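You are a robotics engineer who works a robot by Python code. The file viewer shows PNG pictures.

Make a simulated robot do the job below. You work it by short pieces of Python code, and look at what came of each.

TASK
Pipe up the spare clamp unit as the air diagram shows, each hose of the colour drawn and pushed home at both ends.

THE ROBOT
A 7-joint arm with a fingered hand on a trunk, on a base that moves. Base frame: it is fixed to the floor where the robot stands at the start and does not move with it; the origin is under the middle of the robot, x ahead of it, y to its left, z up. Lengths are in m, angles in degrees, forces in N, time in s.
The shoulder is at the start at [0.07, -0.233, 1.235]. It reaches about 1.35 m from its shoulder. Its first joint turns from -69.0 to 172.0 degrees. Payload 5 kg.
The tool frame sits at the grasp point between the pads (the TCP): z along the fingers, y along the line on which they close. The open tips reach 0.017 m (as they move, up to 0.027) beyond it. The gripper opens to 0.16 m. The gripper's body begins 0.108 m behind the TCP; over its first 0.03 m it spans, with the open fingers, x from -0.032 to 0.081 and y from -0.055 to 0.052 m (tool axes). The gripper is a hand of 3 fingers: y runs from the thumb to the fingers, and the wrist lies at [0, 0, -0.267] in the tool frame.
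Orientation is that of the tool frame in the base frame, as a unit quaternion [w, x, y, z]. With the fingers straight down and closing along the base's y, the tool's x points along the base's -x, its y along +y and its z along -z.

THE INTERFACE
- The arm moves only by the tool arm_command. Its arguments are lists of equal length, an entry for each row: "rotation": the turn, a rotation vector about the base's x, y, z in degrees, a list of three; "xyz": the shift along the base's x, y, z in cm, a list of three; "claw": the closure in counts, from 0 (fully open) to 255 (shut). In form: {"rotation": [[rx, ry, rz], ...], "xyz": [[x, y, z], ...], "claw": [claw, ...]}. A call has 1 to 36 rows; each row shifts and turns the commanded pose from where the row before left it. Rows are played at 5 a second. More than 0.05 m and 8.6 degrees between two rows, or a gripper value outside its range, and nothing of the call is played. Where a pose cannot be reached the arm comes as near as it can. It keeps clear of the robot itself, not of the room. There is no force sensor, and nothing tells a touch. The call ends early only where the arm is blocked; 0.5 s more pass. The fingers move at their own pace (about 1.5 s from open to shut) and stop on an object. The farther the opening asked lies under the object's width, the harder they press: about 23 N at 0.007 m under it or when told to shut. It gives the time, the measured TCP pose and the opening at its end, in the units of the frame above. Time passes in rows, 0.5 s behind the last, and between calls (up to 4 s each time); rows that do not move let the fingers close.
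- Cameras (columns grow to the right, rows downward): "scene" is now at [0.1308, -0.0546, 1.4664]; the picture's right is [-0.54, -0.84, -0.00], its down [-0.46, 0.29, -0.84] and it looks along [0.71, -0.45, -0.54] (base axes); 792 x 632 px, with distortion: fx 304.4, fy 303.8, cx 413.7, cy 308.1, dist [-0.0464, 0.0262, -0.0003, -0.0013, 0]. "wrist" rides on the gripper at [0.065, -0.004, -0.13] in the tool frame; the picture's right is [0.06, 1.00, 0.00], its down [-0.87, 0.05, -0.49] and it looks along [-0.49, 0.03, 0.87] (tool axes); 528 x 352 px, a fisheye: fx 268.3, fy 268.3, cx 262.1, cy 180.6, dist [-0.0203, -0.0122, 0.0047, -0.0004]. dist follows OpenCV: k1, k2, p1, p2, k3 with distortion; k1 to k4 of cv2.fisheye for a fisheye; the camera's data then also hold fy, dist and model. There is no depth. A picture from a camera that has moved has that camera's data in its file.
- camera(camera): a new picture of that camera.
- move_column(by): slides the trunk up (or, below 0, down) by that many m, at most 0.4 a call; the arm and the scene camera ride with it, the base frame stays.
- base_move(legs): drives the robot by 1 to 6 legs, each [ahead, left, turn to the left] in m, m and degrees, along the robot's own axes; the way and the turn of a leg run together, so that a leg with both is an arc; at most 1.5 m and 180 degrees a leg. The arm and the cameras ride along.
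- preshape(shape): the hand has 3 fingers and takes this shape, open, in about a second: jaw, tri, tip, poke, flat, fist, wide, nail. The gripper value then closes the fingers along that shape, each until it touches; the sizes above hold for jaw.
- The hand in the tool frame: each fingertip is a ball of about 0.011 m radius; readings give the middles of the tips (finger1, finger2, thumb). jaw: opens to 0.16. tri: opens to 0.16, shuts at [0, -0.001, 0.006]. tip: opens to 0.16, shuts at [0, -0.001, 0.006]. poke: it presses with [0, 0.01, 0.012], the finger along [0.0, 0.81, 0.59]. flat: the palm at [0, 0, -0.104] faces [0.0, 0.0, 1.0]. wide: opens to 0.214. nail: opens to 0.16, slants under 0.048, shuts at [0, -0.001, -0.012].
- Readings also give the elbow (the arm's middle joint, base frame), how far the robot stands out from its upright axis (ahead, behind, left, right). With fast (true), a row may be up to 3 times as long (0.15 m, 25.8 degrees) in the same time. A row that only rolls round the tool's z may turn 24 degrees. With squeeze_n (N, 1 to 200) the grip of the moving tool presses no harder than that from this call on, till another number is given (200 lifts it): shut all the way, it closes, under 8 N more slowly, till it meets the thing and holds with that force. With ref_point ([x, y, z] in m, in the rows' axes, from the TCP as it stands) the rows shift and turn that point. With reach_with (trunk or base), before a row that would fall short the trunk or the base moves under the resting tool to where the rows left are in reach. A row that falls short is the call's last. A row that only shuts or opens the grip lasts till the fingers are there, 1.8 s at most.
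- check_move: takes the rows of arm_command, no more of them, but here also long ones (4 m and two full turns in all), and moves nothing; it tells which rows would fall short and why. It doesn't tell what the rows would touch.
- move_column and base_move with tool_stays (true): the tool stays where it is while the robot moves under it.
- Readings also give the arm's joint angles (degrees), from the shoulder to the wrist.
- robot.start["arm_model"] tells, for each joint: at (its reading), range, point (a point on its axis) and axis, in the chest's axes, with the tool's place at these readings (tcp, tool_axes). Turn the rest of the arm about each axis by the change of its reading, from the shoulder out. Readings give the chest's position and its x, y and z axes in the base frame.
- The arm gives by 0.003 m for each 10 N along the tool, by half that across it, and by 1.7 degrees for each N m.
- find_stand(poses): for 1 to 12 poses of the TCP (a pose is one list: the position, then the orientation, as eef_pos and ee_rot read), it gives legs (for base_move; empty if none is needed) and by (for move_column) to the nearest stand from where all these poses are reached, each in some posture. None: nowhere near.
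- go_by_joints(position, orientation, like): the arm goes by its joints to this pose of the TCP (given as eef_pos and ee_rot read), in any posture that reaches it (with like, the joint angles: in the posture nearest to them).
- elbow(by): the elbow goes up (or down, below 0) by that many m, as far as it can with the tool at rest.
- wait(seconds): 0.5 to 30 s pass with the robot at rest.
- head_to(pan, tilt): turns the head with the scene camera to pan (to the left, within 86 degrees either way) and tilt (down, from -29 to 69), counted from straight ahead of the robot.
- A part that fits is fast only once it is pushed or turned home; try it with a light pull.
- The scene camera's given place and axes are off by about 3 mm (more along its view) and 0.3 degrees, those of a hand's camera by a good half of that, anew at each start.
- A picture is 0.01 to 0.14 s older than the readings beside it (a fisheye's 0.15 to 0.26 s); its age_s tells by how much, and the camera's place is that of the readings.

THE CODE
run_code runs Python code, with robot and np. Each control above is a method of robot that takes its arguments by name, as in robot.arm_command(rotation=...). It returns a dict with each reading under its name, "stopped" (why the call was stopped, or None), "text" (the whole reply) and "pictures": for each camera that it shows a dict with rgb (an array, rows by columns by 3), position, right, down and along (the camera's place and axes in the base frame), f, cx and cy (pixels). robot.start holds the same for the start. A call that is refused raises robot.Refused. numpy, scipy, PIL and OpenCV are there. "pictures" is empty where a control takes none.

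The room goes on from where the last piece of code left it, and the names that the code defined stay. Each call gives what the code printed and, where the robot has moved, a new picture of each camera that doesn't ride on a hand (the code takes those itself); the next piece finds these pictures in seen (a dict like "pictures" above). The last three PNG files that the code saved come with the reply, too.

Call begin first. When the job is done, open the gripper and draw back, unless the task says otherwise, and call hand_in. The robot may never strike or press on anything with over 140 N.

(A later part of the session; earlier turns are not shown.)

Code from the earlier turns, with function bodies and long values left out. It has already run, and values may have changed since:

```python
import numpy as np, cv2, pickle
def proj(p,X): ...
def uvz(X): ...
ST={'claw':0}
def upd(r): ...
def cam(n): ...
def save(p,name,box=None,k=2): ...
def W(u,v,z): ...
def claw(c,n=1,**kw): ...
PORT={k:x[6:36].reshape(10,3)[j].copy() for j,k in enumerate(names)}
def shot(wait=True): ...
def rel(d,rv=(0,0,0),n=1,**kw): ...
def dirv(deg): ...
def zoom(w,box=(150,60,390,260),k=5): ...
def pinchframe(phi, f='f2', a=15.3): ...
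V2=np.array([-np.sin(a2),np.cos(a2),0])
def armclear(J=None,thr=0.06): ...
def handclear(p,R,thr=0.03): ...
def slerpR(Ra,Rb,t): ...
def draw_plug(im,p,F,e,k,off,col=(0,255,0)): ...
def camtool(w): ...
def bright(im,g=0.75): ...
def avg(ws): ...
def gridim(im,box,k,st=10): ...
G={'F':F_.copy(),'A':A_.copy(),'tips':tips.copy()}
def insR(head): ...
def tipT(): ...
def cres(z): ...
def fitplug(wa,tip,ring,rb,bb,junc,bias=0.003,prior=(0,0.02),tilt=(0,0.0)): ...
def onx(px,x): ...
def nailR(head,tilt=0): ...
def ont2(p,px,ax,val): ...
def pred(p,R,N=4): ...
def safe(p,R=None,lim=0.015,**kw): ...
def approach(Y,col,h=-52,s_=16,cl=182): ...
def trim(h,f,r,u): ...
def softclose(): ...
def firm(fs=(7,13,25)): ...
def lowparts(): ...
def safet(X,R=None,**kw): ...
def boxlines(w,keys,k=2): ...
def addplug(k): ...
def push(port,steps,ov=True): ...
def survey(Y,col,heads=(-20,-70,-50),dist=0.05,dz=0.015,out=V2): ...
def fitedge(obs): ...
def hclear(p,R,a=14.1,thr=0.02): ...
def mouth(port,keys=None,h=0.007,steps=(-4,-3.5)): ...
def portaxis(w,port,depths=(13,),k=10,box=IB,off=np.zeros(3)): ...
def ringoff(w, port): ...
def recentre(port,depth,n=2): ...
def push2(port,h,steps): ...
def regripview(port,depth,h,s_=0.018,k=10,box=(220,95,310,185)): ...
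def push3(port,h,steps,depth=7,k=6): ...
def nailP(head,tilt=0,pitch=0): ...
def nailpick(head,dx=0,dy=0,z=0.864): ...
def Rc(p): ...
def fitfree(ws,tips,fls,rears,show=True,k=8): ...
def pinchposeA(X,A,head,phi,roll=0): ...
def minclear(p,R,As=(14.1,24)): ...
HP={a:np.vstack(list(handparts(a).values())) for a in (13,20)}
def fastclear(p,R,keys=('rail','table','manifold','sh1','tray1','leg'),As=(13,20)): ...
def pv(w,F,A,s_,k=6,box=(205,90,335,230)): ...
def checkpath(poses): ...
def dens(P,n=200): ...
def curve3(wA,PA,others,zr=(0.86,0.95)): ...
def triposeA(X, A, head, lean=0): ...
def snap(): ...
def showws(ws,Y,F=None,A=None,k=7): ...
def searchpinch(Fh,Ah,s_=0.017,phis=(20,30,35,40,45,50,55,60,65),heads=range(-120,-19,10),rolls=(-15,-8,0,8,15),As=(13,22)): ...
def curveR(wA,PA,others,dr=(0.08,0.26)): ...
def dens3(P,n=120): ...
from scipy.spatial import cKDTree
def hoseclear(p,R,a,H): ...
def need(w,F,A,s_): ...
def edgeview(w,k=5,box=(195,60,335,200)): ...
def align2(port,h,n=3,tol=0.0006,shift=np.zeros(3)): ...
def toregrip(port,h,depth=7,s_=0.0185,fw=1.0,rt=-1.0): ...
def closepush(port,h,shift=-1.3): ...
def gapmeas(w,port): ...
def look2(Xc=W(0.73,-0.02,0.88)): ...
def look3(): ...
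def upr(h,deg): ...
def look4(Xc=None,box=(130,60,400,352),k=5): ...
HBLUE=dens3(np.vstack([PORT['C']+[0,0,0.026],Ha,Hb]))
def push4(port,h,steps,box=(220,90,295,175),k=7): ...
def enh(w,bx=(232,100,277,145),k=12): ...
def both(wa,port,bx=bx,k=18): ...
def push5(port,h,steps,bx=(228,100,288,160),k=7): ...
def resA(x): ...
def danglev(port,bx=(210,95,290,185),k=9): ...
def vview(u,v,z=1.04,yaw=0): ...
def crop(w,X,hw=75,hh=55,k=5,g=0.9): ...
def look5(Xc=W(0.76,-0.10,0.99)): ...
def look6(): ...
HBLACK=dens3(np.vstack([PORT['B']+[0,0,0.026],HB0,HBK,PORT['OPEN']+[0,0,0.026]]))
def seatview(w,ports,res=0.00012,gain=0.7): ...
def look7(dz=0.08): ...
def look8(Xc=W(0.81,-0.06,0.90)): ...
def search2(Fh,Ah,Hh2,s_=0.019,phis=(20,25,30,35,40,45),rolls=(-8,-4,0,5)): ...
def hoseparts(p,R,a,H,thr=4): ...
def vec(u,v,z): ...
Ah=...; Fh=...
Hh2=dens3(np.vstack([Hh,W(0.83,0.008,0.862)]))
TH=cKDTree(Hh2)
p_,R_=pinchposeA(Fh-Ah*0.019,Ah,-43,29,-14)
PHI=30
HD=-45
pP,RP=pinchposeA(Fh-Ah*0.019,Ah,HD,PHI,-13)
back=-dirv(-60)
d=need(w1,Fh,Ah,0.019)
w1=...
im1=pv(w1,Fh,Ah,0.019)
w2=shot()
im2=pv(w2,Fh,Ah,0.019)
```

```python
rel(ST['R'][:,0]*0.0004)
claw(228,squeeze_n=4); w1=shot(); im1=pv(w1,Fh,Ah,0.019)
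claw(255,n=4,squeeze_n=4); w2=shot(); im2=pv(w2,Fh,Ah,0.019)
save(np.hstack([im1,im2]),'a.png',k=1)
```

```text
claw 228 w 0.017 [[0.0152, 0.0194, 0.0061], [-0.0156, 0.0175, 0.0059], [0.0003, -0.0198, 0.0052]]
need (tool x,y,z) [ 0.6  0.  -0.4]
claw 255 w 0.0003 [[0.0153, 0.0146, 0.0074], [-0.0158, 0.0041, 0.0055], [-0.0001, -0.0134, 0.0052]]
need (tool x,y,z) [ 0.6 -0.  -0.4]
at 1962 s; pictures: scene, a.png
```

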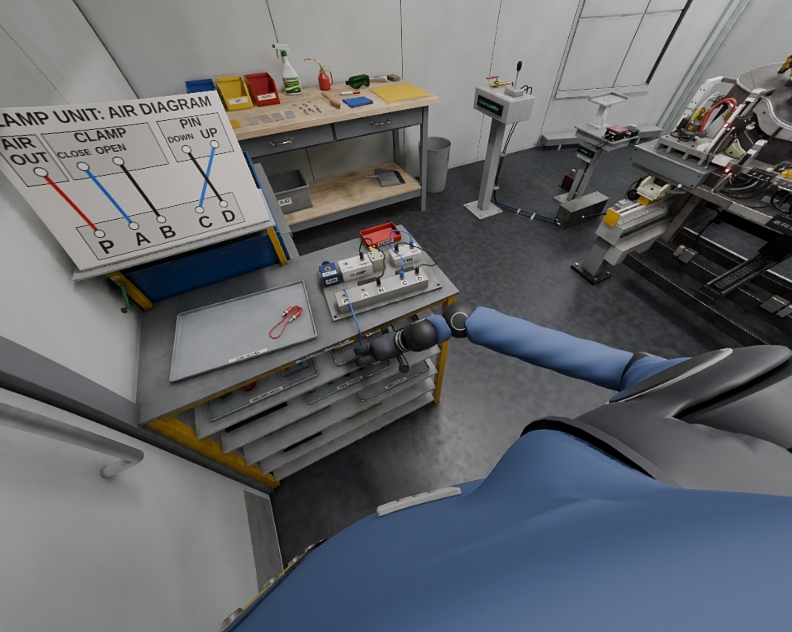

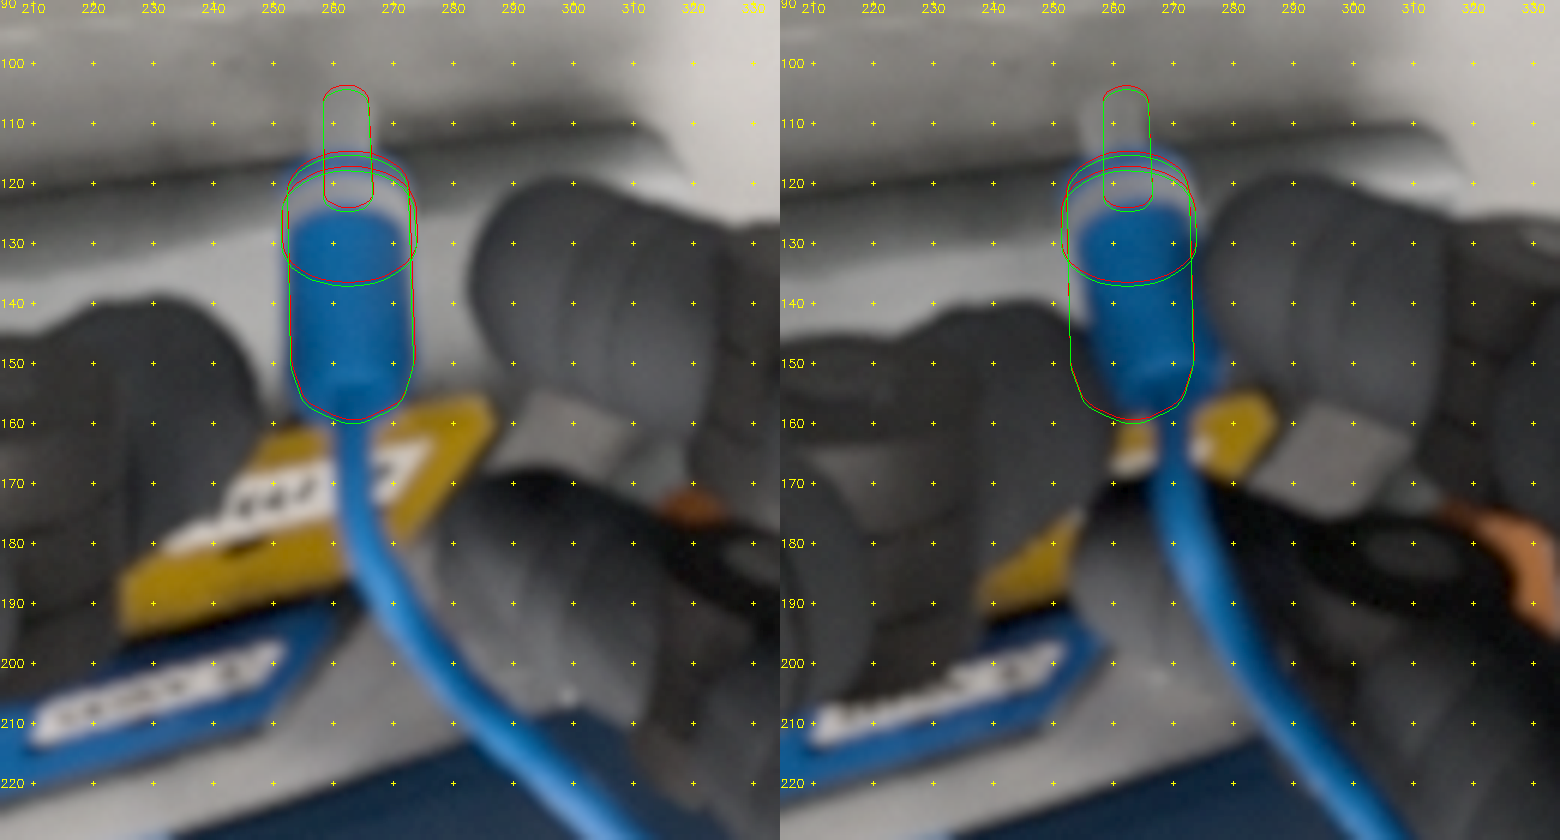

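```python
for sq in (7,11): claw(255,n=2,squeeze_n=sq)
w1=shot()
rel(V2*0.025+[0,0,0.015],n=5)
for sq in (15,20,26): claw(255,n=2,squeeze_n=sq)
w2=shot()
box=(215,85,315,215)
save(np.hstack([gridim(bright(zoom(w_,box,7),0.7),box,7) for w_ in (w1,w2)]),'a.png',k=1)
```

```text
claw 255 w 0.0003 [[0.0153, 0.0146, 0.0074], [-0.0153, 0.0037, 0.0047], [-0.0002, -0.0118, 0.0058]]
claw 255 w 0.0002 [[0.0153, 0.0146, 0.0074], [-0.0153, 0.0019, 0.0034], [0.0002, -0.0112, 0.004]]
claw 255 w 0.0002 [[0.0151, 0.0161, 0.0074], [-0.0149, 0.0006, 0.0053], [-0.0007, -0.0099, 0.0039]]
claw 255 w 0.0002 [[0.0151, 0.0161, 0.0074], [-0.0149, 0.0006, 0.0053], [-0.0007, -0.0099, 0.0039]]
claw 255 w 0.0002 [[0.0151, 0.0161, 0.0074], [-0.0153, -0.0001, 0.0028], [0.0002, -0.0088, 0.0039]]
at 1967 s; pictures: scene, a.png
```

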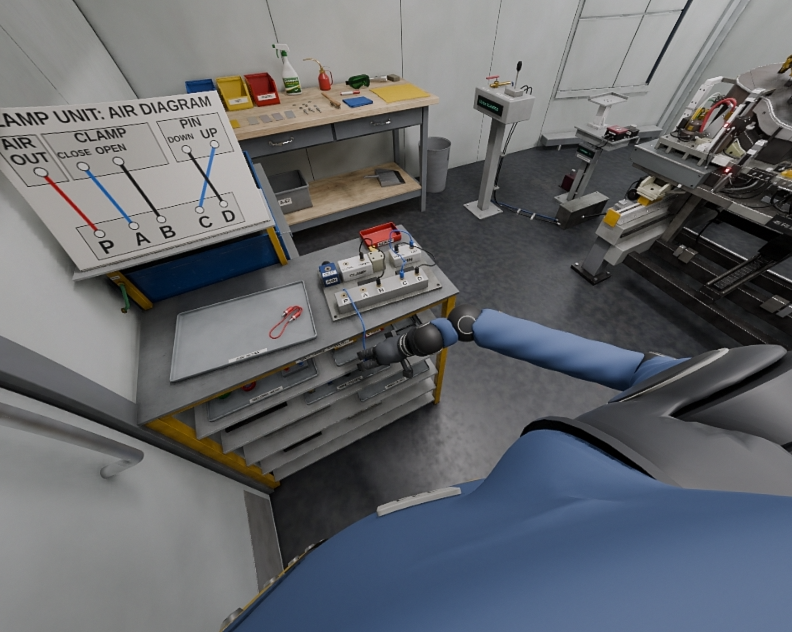

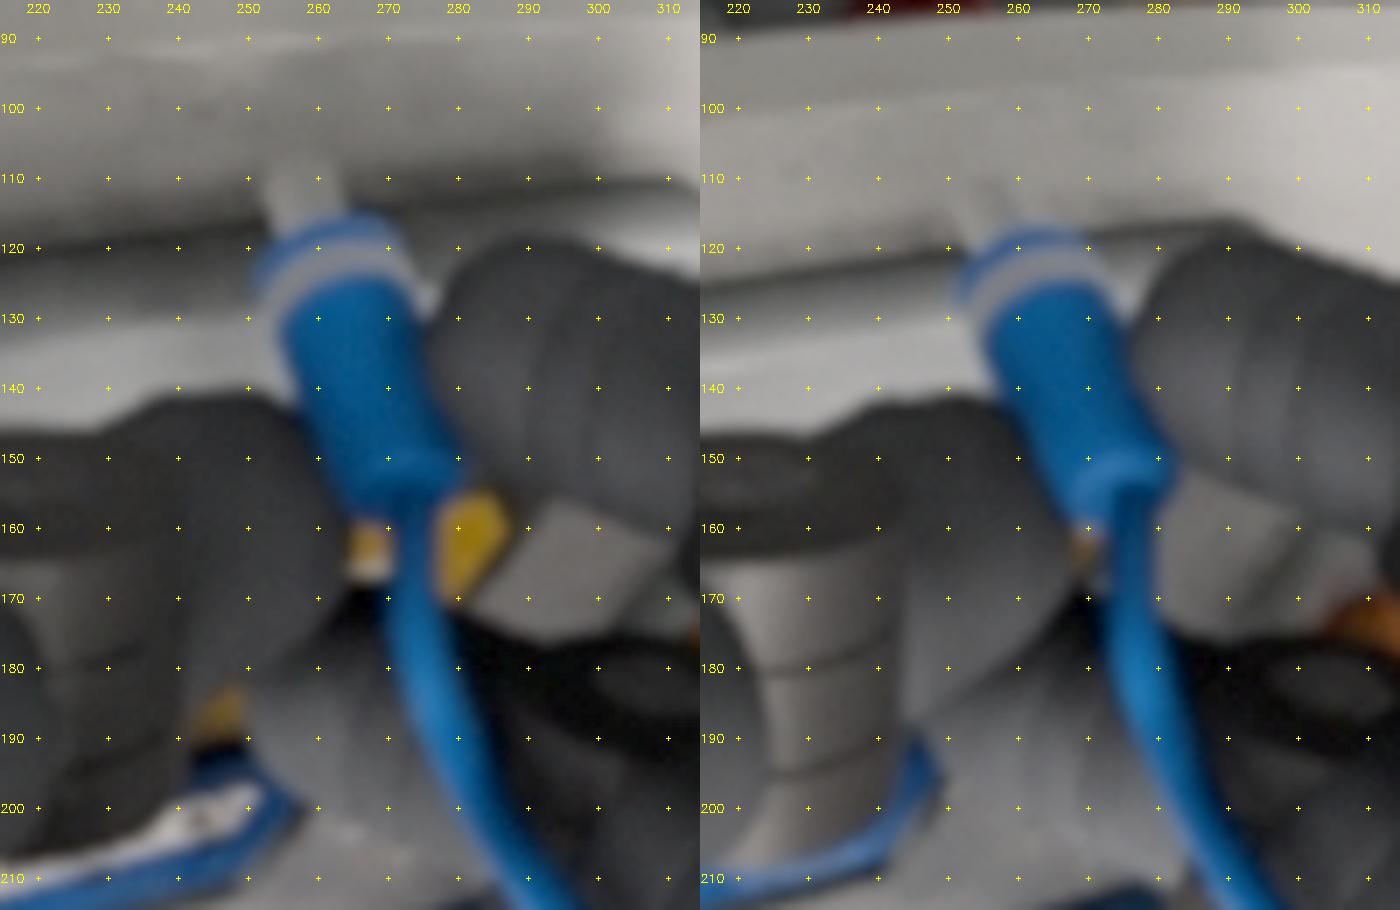

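```python
print(uvz(ST['p']),uvz(ST['R'][:,2]))
p1=W(0.825,0.055,0.80); p2=W(0.82,0.06,0.93); p3=W(0.81,0.02,0.99)
R0=ST['R'].copy()
print(checkpath([(p1,R0),(p2,R0),(p3,R0)]))
print(pred(p1,R0),pred(p2,R0))
```

```text
[0.8309 0.025  0.7508] [ 0.5275 -0.4683 -0.7089]
every row is in reach
({}, array([ 11.,  51., -37., 131., -44., -38.,  11.])) ({'h_rail': 0.015, 'h_table': 0.014}, array([ 26.,  55., -37., 141., -62., -35.,  38.]))
at 1967 s; pictures: scene
```

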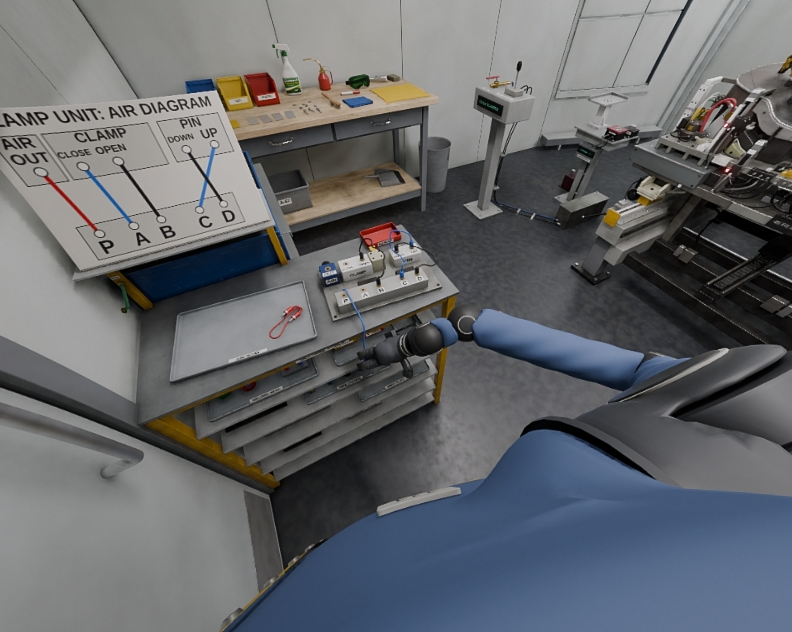

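```python
p1=W(0.825,0.06,0.80); p2=W(0.82,0.065,0.925)
safe(p1,R0,step=0.012); safe(p2,R0,step=0.015)
w=shot(); save(bright(w['rgb'],0.7),'a.png',k=2)
s=cam('scene'); q=proj(s,W(0.82,-0.03,0.9)).astype(int); save(bright(zoom(s,(q[0]-70,q[1]-70,q[0]+90,q[1]+70),6),0.8),'b.png',k=1)
print(ST['r']['elbow'])
```

```text
at [ 0.7872 -0.2468  0.8003] err mm [-2.4 -0.3  0.3] deg 0.1 w 0.0002 J [10.2, 51.1, -36.8, 131.9, -43.9, -39.0, 11.4]
at [ 0.786  -0.2397  0.9238] err mm [-0.8  0.4 -1.2] deg 0.0 w 0.0002 J [25.6, 54.2, -37.1, 141.8, -62.6, -36.8, 38.0]
[0.3702, 0.252, 1.0357]
at 1973 s; pictures: scene, a.png, b.png
```

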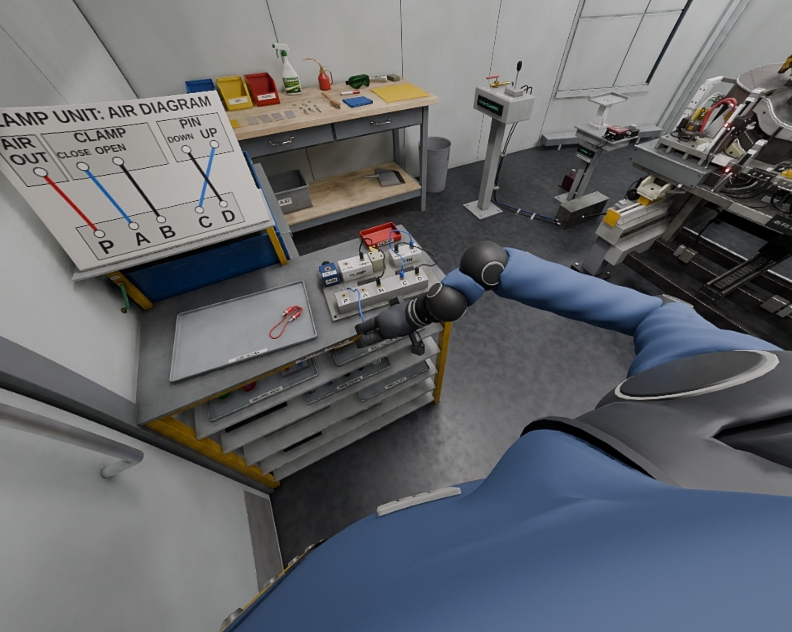

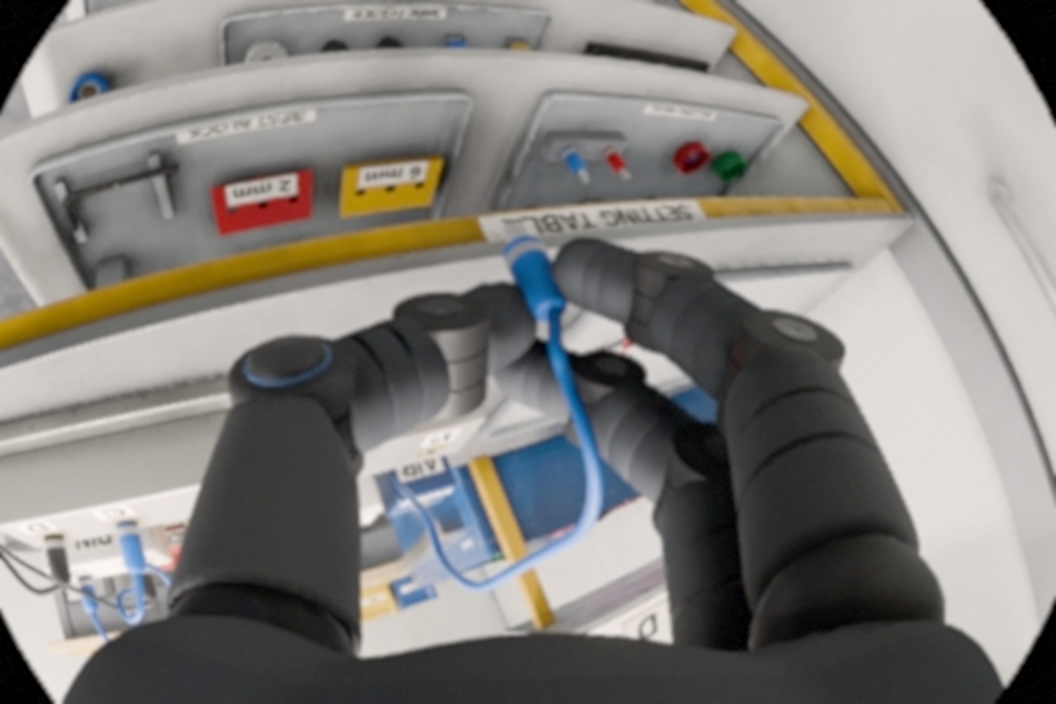

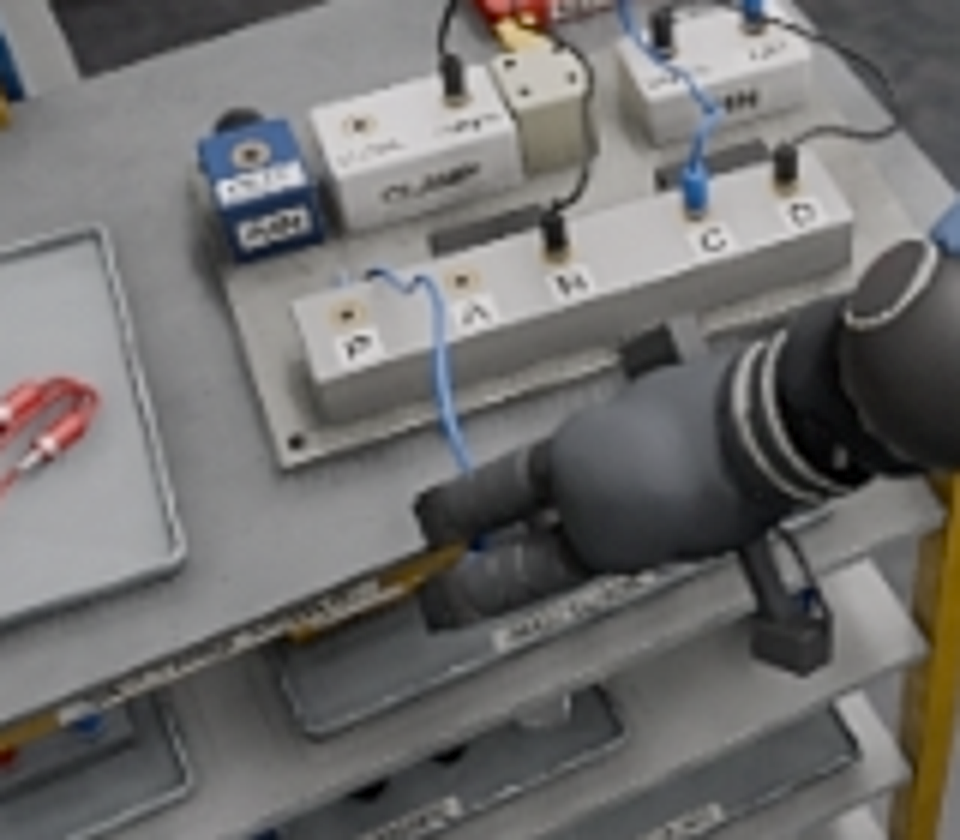

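```python
p3=W(0.82,0.04,0.97); p4=W(0.82,-0.01,0.985)
print(checkpath([(p3,R0),(p4,R0)]))
safe(p3,R0,step=0.015); safe(p4,R0,step=0.015)
r=upd(robot.elbow(by=0.3)); print(r['text'][:200]); print(r['joint angles'],r['elbow'],armclear(thr=0.1))
w=shot(); save(bright(w['rgb'],0.7),'a.png',k=2)
```

```text
every row is in reach
at [ 0.7793 -0.2629  0.9716] err mm [1.7 0.4 1.6] deg 0.2 w 0.0002 J [34.4, 53.2, -37.5, 141.8, -69.9, -32.5, 46.5]
at [ 0.7574 -0.3109  0.9861] err mm [-1.9 -1.1  1.1] deg 0.2 w 0.0002 J [38.2, 51.2, -37.2, 136.2, -71.2, -29.4, 44.7]
time: 1982.9
eef_pos: [0.7582, -0.3108, 0.9854]
ee_rot: [0.37, 0.705, 0.599, -0.09]
gripper_width: 0.0002
shape: tip
fingertips: [[0.0151, 0.0161, 0.0074], [-0.0153, -0.0001, 0.0028], [-0.0003, -0.009
[91.2, 60.5, -111.9, 135.5, -28.8, -28.5, 44.2] [0.2978, 0.1451, 1.3598] {}
at 1984 s; pictures: scene, a.png
```

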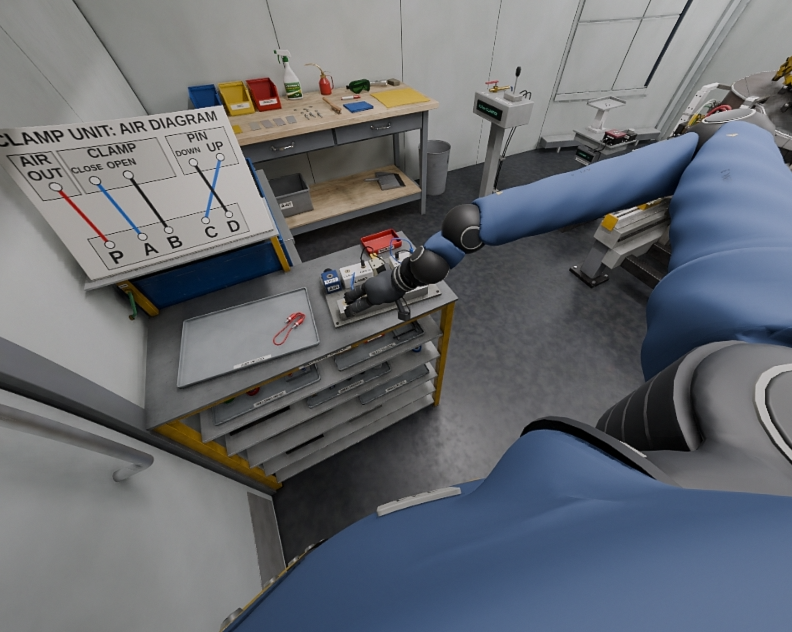

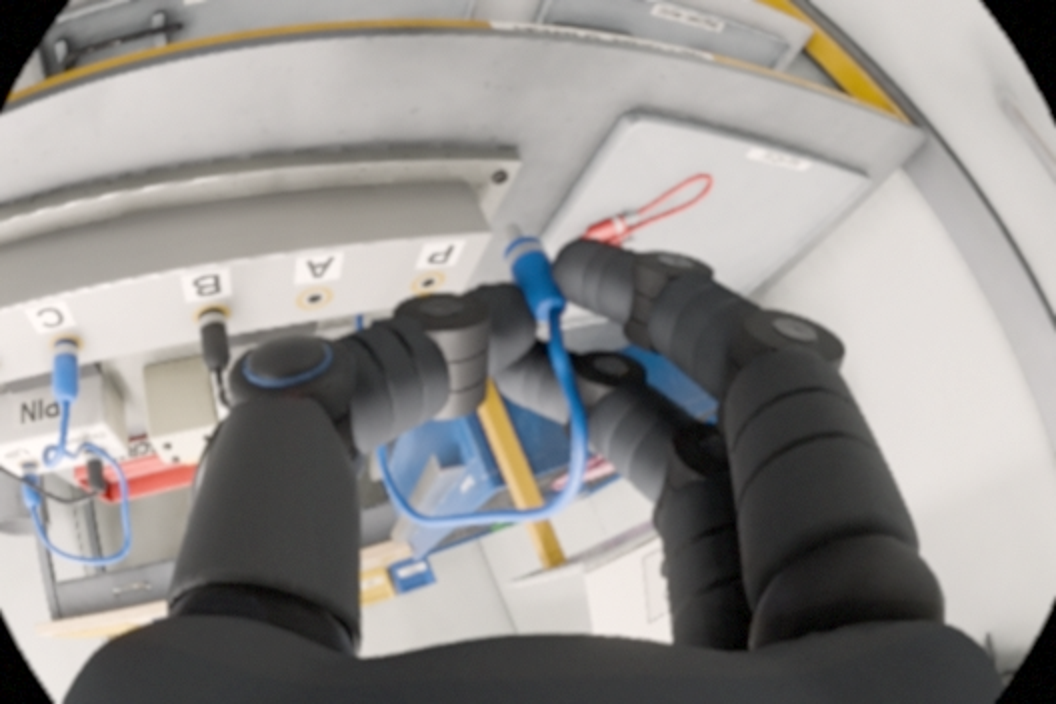

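```python
wa=avg([shot() for i in range(4)]); box=(238,100,298,170); k=14
a=zoom(wa,box,k).astype(float); a=np.clip((a-40)*1.35,0,255).astype(np.uint8)
save(gridim(a,box,k),'a.png',k=1); print(wa['tips'])
```

```text
[[ 0.0151  0.0161  0.0074]
 [-0.0153 -0.0001  0.0028]
 [-0.0003 -0.0092  0.003 ]]
at 1994 s; pictures: scene, a.png
```

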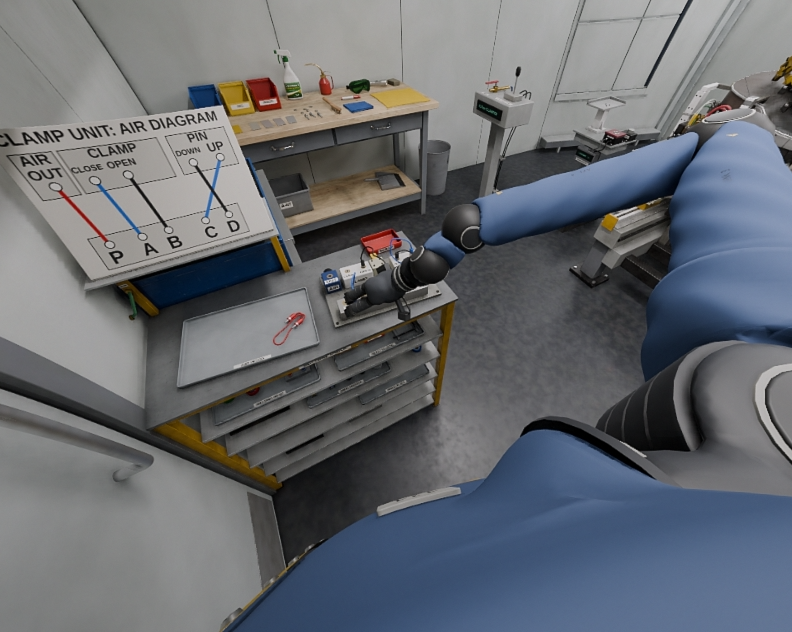

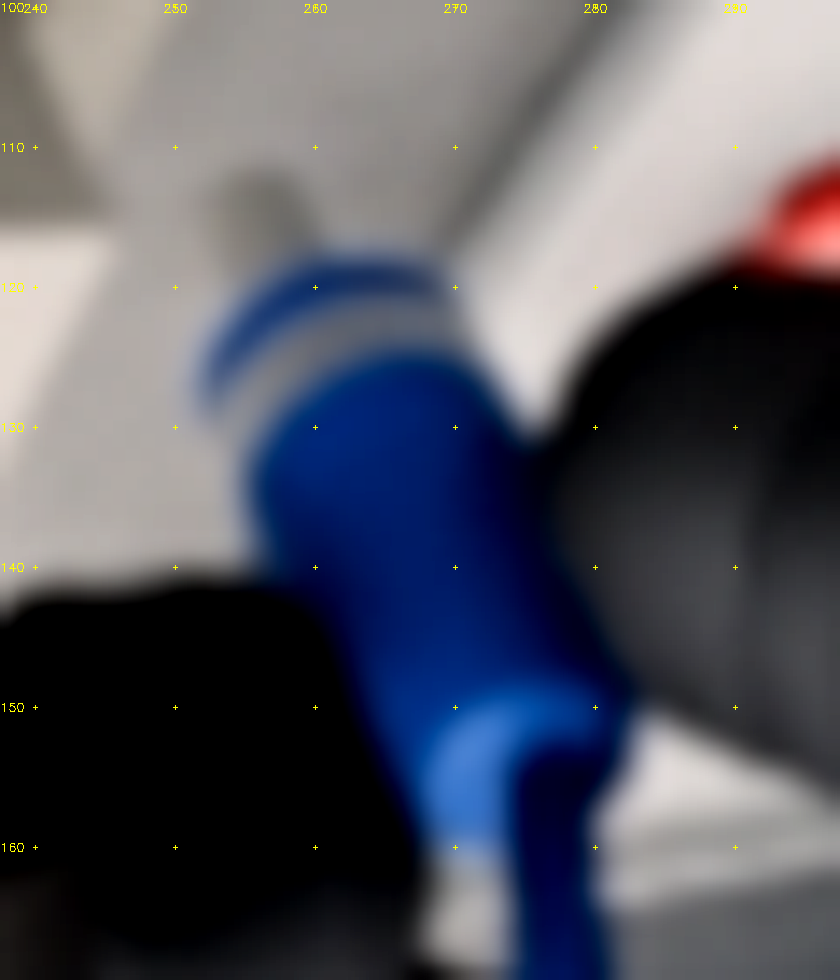

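```python
A_=lambda *p: np.array(p,float)
fitplug(wa,A_((252.6,114),(254,112),(256,111.4),(258,112.2)),A_((252,127),(253.5,123),(257,119.3),(261,117.5),(265,117.4),(268.5,118.8)),A_((253.5,127.5),(256,123.8),(260,121.2),(264,120.4),(268,121)),A_((255.5,131.5),(258,127.8),(262,125.1),(266,124.2),(270,125)),np.array([276.3,154.3]),bias=0,prior=(0,2.0))
print('lean',np.degrees(np.arccos(G['A'][2])))
im=bright(zoom(wa,box,k),0.7); tp,tR=camtool(wa); draw_plug(im,wa,tp+tR@G['F'],tR@G['A'],k,box[:2]); save(im,'a.png',k=1)
for h in (-10,20,35,50,65):
    R_=insR(h); p_=PORT['A']-R_@tipT()+[0,0,-0.013]
    print(h,uvz(R_[:,2]).round(2),handclear(p_,R_,0.02),hoseclear(p_,R_,14,HBLACK),hoseclear(p_+[0,0,0.04],R_,14,HBLACK),hoseclear(p_+[0,0,0.012],R_,30,HBLACK))
```

```text
de,dl,s,tilt_l,tilt_e [-0.02  1.21 20.43 -4.13 -6.71] rms 0.48 F [ 0.0145 -0.0022  0.0234] A [ 0.3172 -0.3264  0.8904]
lean 27.075310210386316
-10 [ 0.45  0.05 -0.89] {'manifold': (0.002, 'tnail')} (np.float64(-0.5), 'tb') (np.float64(-0.9), 'tmj') (np.float64(-0.9), 'tprox')
20 [ 0.37  0.27 -0.89] {'manifold': (0.002, 'tnail')} (np.float64(7.6), 'palm') (np.float64(24.4), 'tmj') (np.float64(16.6), 'palm')
35 [ 0.29  0.35 -0.89] {'manifold': (0.002, 'tnail'), 'plB': (0.02, 'f1dj')} (np.float64(8.6), 'palm') (np.float64(26.9), 'f1dj') (np.float64(16.6), 'f1mj')
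50 [ 0.18  0.42 -0.89] {'manifold': (0.002, 'tnail'), 'plB': (0.017, 'f1dj')} (np.float64(11.4), 'f1mj') (np.float64(23.4), 'f1dj') (np.float64(11.8), 'f1mj')
65 [ 0.07  0.45 -0.89] {'manifold': (0.002, 'tnail'), 'plB': (0.011, 'f1dj')} (np.float64(8.9), 'f1dj') (np.float64(25.6), 'f1dj') (np.float64(6.2), 'f1dj')
at 1994 s; pictures: a.png
```

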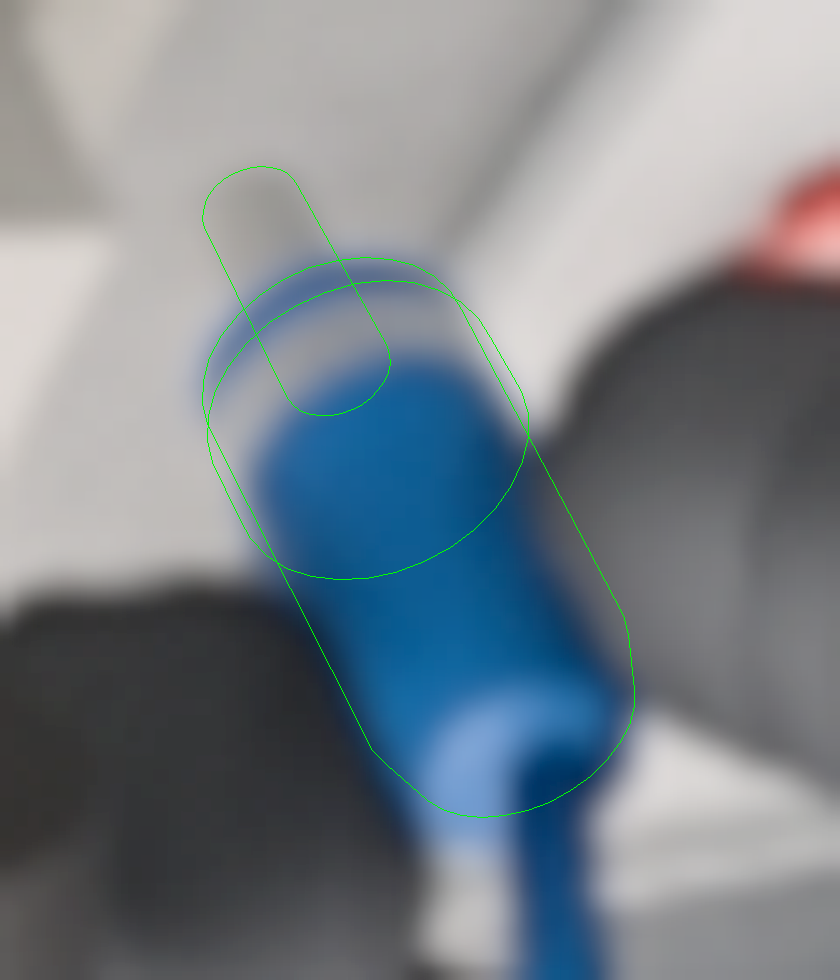

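```python
def tp_(X,R): return np.array(X)-R@tipT(),R
def pathclear(poses,Hs,a=14,N=6):
    p0,R0_=ST['p'],ST['R']; out=[]
    for p,R in poses:
        b=(99,)
        for t in np.linspace(0,1,N+1)[1:]:
            for H in Hs: b=min(b,hoseclear(p0+(p-p0)*t,slerpR(R0_,R,t),a,H))
        out.append(b); p0,R0_=p,R
    return out
poses=[tp_(W(0.83,-0.04,0.965),upr(-10,8)),tp_(W(0.825,-0.06,0.965),insR(30)),tp_(W(0.80,-0.09,0.955),insR(50)),tp_(PORT['A']+[0,0,0.025],insR(50)),tp_(PORT['A']+[0,0,-0.013],insR(50))]
print(pathclear(poses,[HBLACK,HBLUE])); print(checkpath(poses))
for p_,R_ in poses: print(pred(p_,R_))
```

```text
[(np.float64(39.1), 'tmj'), (np.float64(67.7), 'cam'), (np.float64(44.9), 'f1dj'), (np.float64(22.9), 'f1dj'), (np.float64(11.4), 'f1mj')]
every row is in reach
({}, array([ 105.,   42., -114.,  115.,  -55.,   11.,   25.]))
({}, array([ 108.,   34., -121.,  101.,  -55.,   35.,  -20.]))
({}, array([ 109.,   26., -129.,   92.,  -60.,   43.,  -45.]))
({}, array([ 109.,   26., -132.,   91.,  -57.,   44.,  -46.]))
({'h_manifold': 0.002, 'h_plB': 0.017}, array([ 106.,   26., -132.,   89.,  -57.,   42.,  -47.]))
at 1998 s; pictures: scene
```

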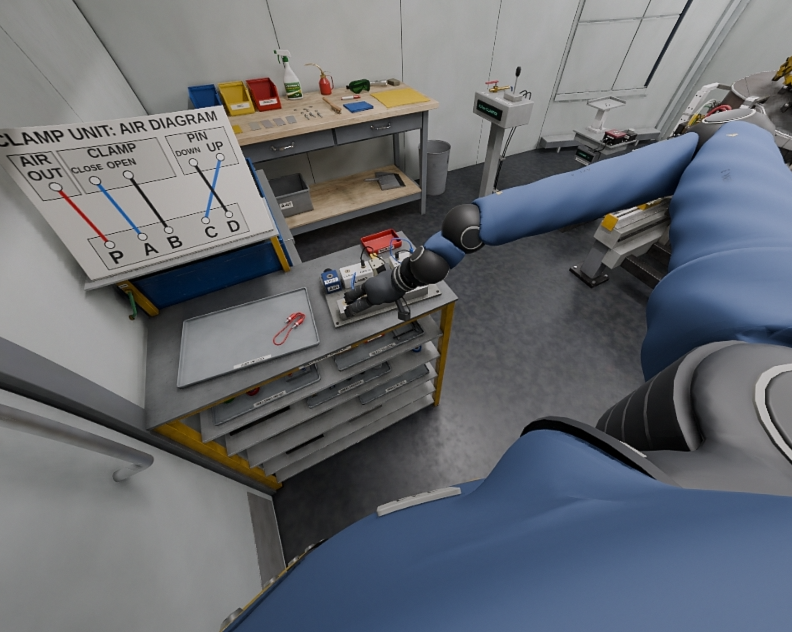

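```python
ims=[]
for p_,R_ in poses[:2]:
    safe(p_,R_,step=0.015,astep=5); w=shot(); ims.append(bright(w['rgb'],0.7))
save(np.hstack(ims),'a.png',k=1.6)
s=cam('scene'); q=proj(s,W(0.80,-0.1,0.95)).astype(int); save(bright(zoom(s,(q[0]-70,q[1]-70,q[0]+90,q[1]+70),6),0.8),'b.png',k=1)
```

```text
at [ 0.7621 -0.3514  1.0011] err mm [ 1.9 -0.1 -2.7] deg 0.3 w 0.0002 J [104.3, 41.9, -113.0, 116.0, -55.4, 10.5, 25.7]
at [ 0.7475 -0.3656  1.0045] err mm [-1.5  0.8  0.4] deg 0.4 w 0.0002 J [106.4, 35.3, -118.4, 101.8, -58.0, 34.4, -20.0]
at 2011 s; pictures: scene, a.png, b.png
```

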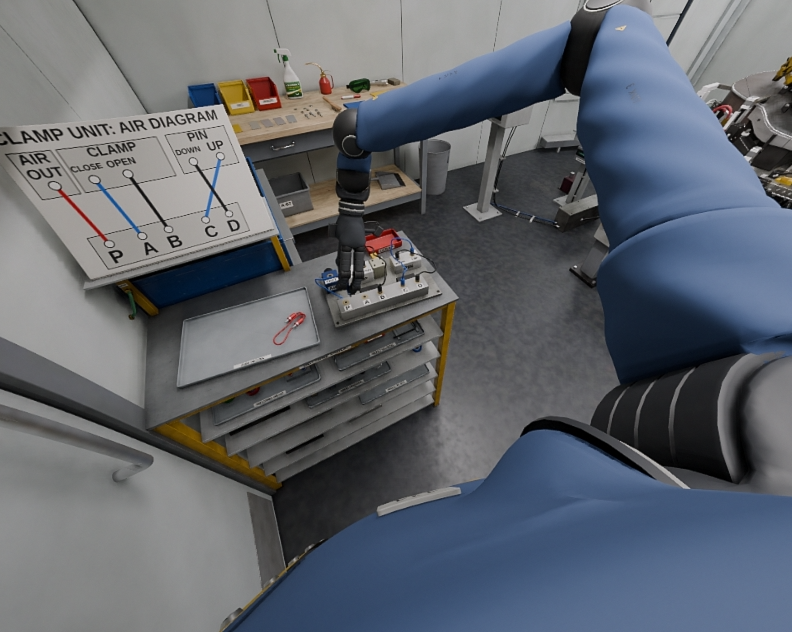

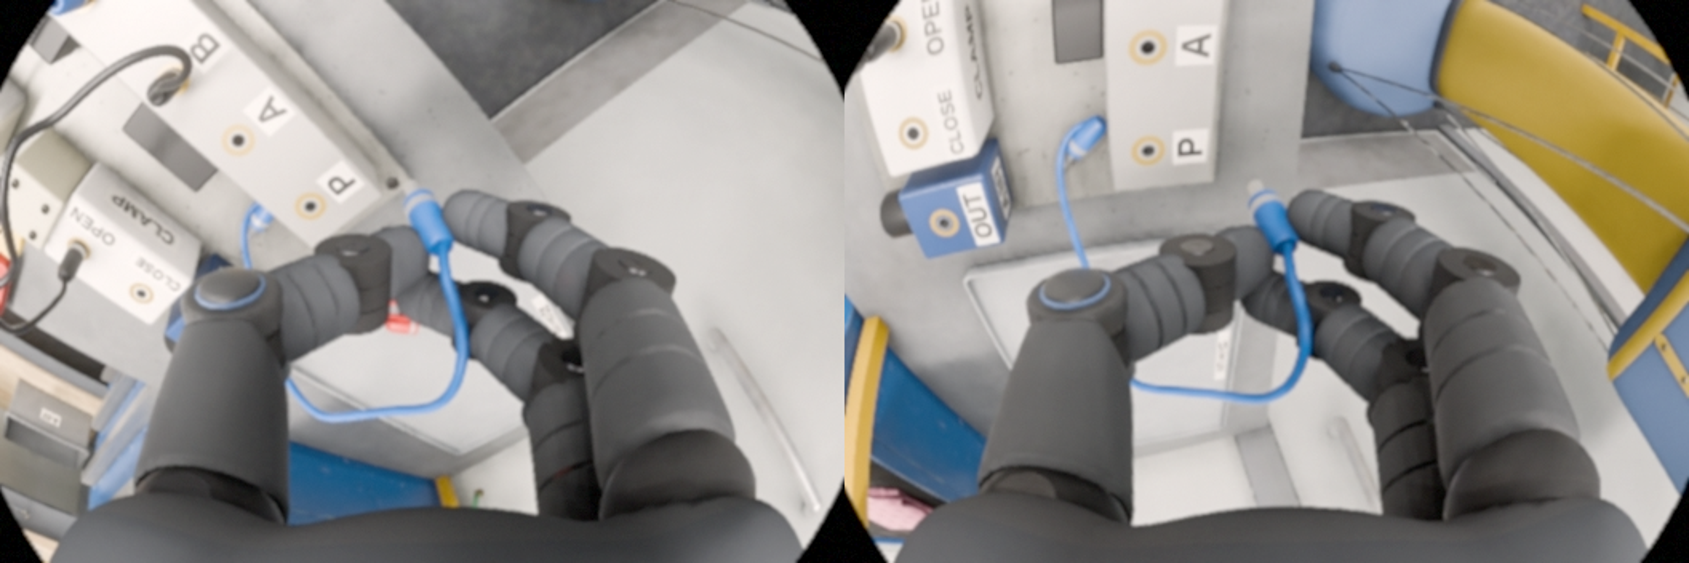

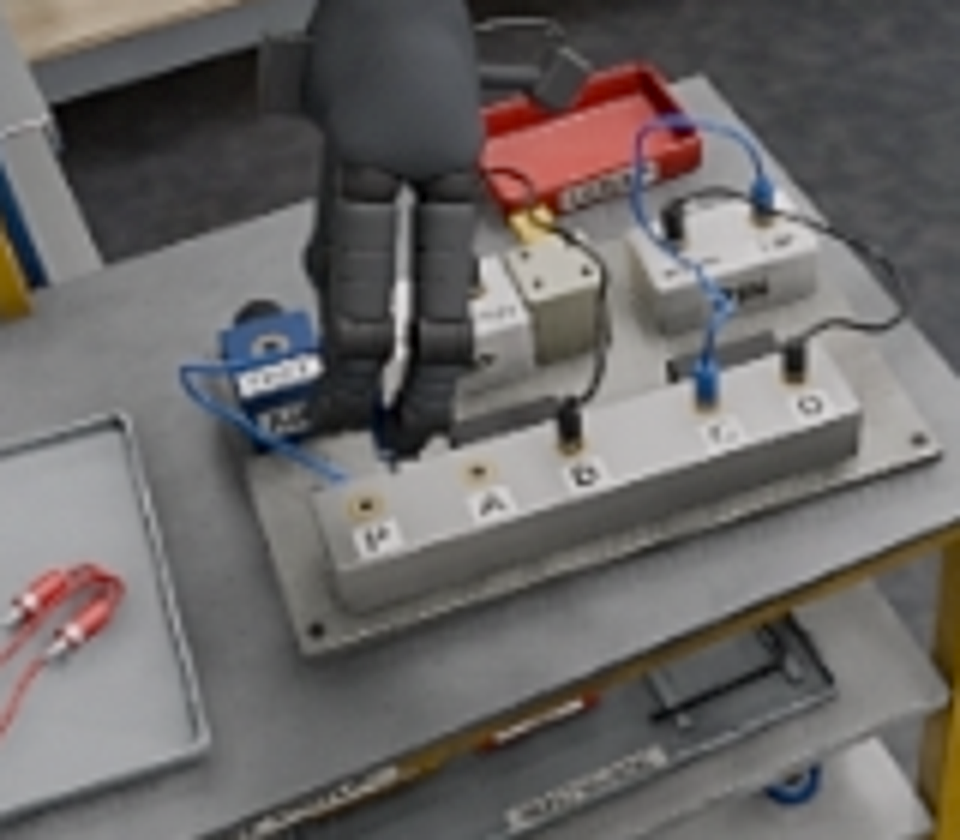

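```python
h=42
safet(W(0.80,-0.09,0.955),insR(h),step=0.015,astep=5)
safet(PORT['A']+[0,0,0.022],insR(h),step=0.01)
w,o=align2('A',0.012,n=2)
w,o=align2('A',0.005,tol=0.0005)
save(bright(w['rgb'],0.8),'b.png',k=2)
push5('A',h,[(0,0,0)])
```

```text
at [ 0.7174 -0.3845  0.9957] err mm [ 1.  -0.3  1.6] deg 0.2 w 0.0002 J [107.8, 30.4, -123.5, 94.8, -61.1, 39.6, -36.6]
at [ 0.6973 -0.3844  0.9686] err mm [ 0.3  0.  -0.5] deg 0.4 w 0.0002 J [106.3, 30.9, -124.8, 93.1, -60.6, 38.9, -39.0]
ring [ 0.2 -1.   0. ] need [-0.8 -0.2 -9.6]
ring [ 0.3 -0.8  0. ] need [ 0.4 -0.1 -1.5]
ring [-0.   0.2  0. ] need [1.3 0.1 0.8]
ring [-0.2  0.2  0. ] need [ 1.1  0.1 -6.1]
ring [-0.2 -1.   0. ] need [-0.3 -0.8  1.3]
ring [0.2 0.8 0. ] need [ 1.6  0.8 -1.6]
ring [ 0.2 -0.2  0. ] need [-0.7 -0.   0.7]
tip rel ring [ 0.6 -0.3  4.3] dz 0.0 ring px [253.7 110. ] [[0.0151, 0.0161, 0.0074], [-0.0153, -0.0001, 0.0028], [-0.0003, -0.0092, 0.003]]
at 2022 s; pictures: scene, b.png, a.png
```

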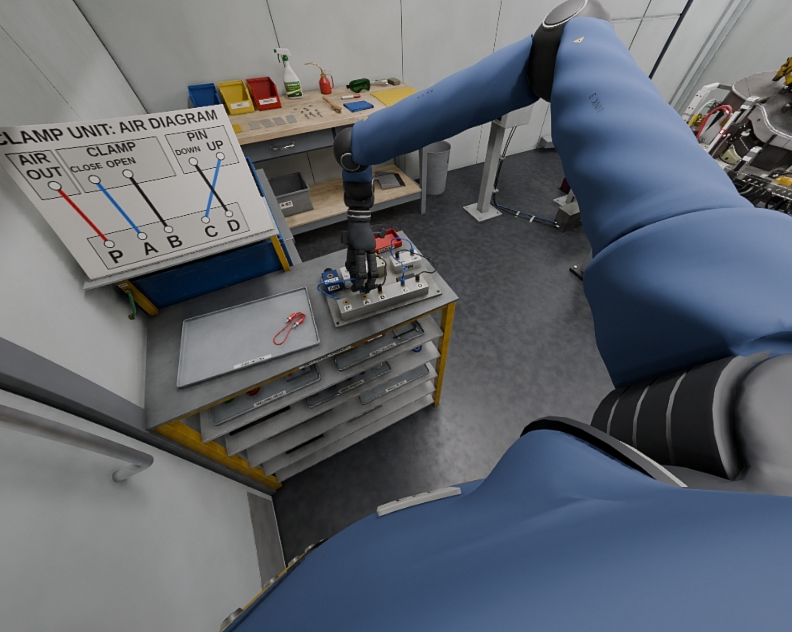

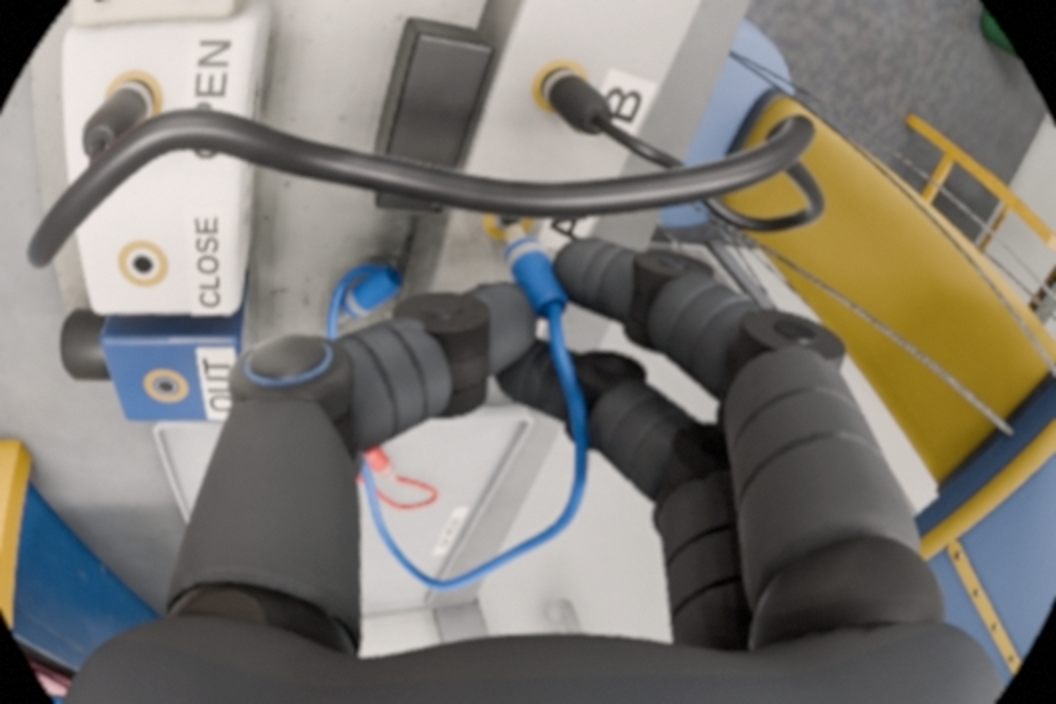

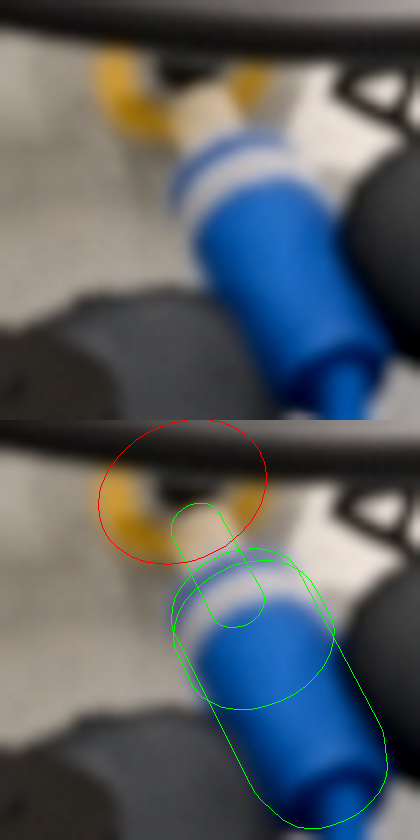

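```python
push5('A',h,[(-0.5,0.2,-2.3),(0,0,-2),(0,0,-1.5),(0,0,-1.5)])
```

```text
tip rel ring [3.1 0.3 0.7] dz -3.8 ring px [252.8 110.8] [[0.0151, 0.0161, 0.0074], [-0.0153, -0.0001, 0.0028], [-0.0003, -0.0092, 0.003]]
tip rel ring [ 0.5 -1.6  1.3] dz -0.9 ring px [256.7 111.7] [[0.0151, 0.0161, 0.0074], [-0.0153, -0.0001, 0.0028], [-0.0003, -0.0092, 0.003]]
tip rel ring [ 1.4 -1.5 -1.2] dz -0.2 ring px [257.2 112.7] [[0.0151, 0.0161, 0.0074], [-0.0153, -0.0001, 0.0028], [-0.0003, -0.0092, 0.003]]
tip rel ring [ 0.1 -1.7 -2.4] dz -3.1 ring px [258.7 115. ] [[0.0151, 0.0161, 0.0074], [-0.0153, -0.0001, 0.0028], [-0.0003, -0.0092, 0.003]]
at 2029 s; pictures: scene, a.png
```

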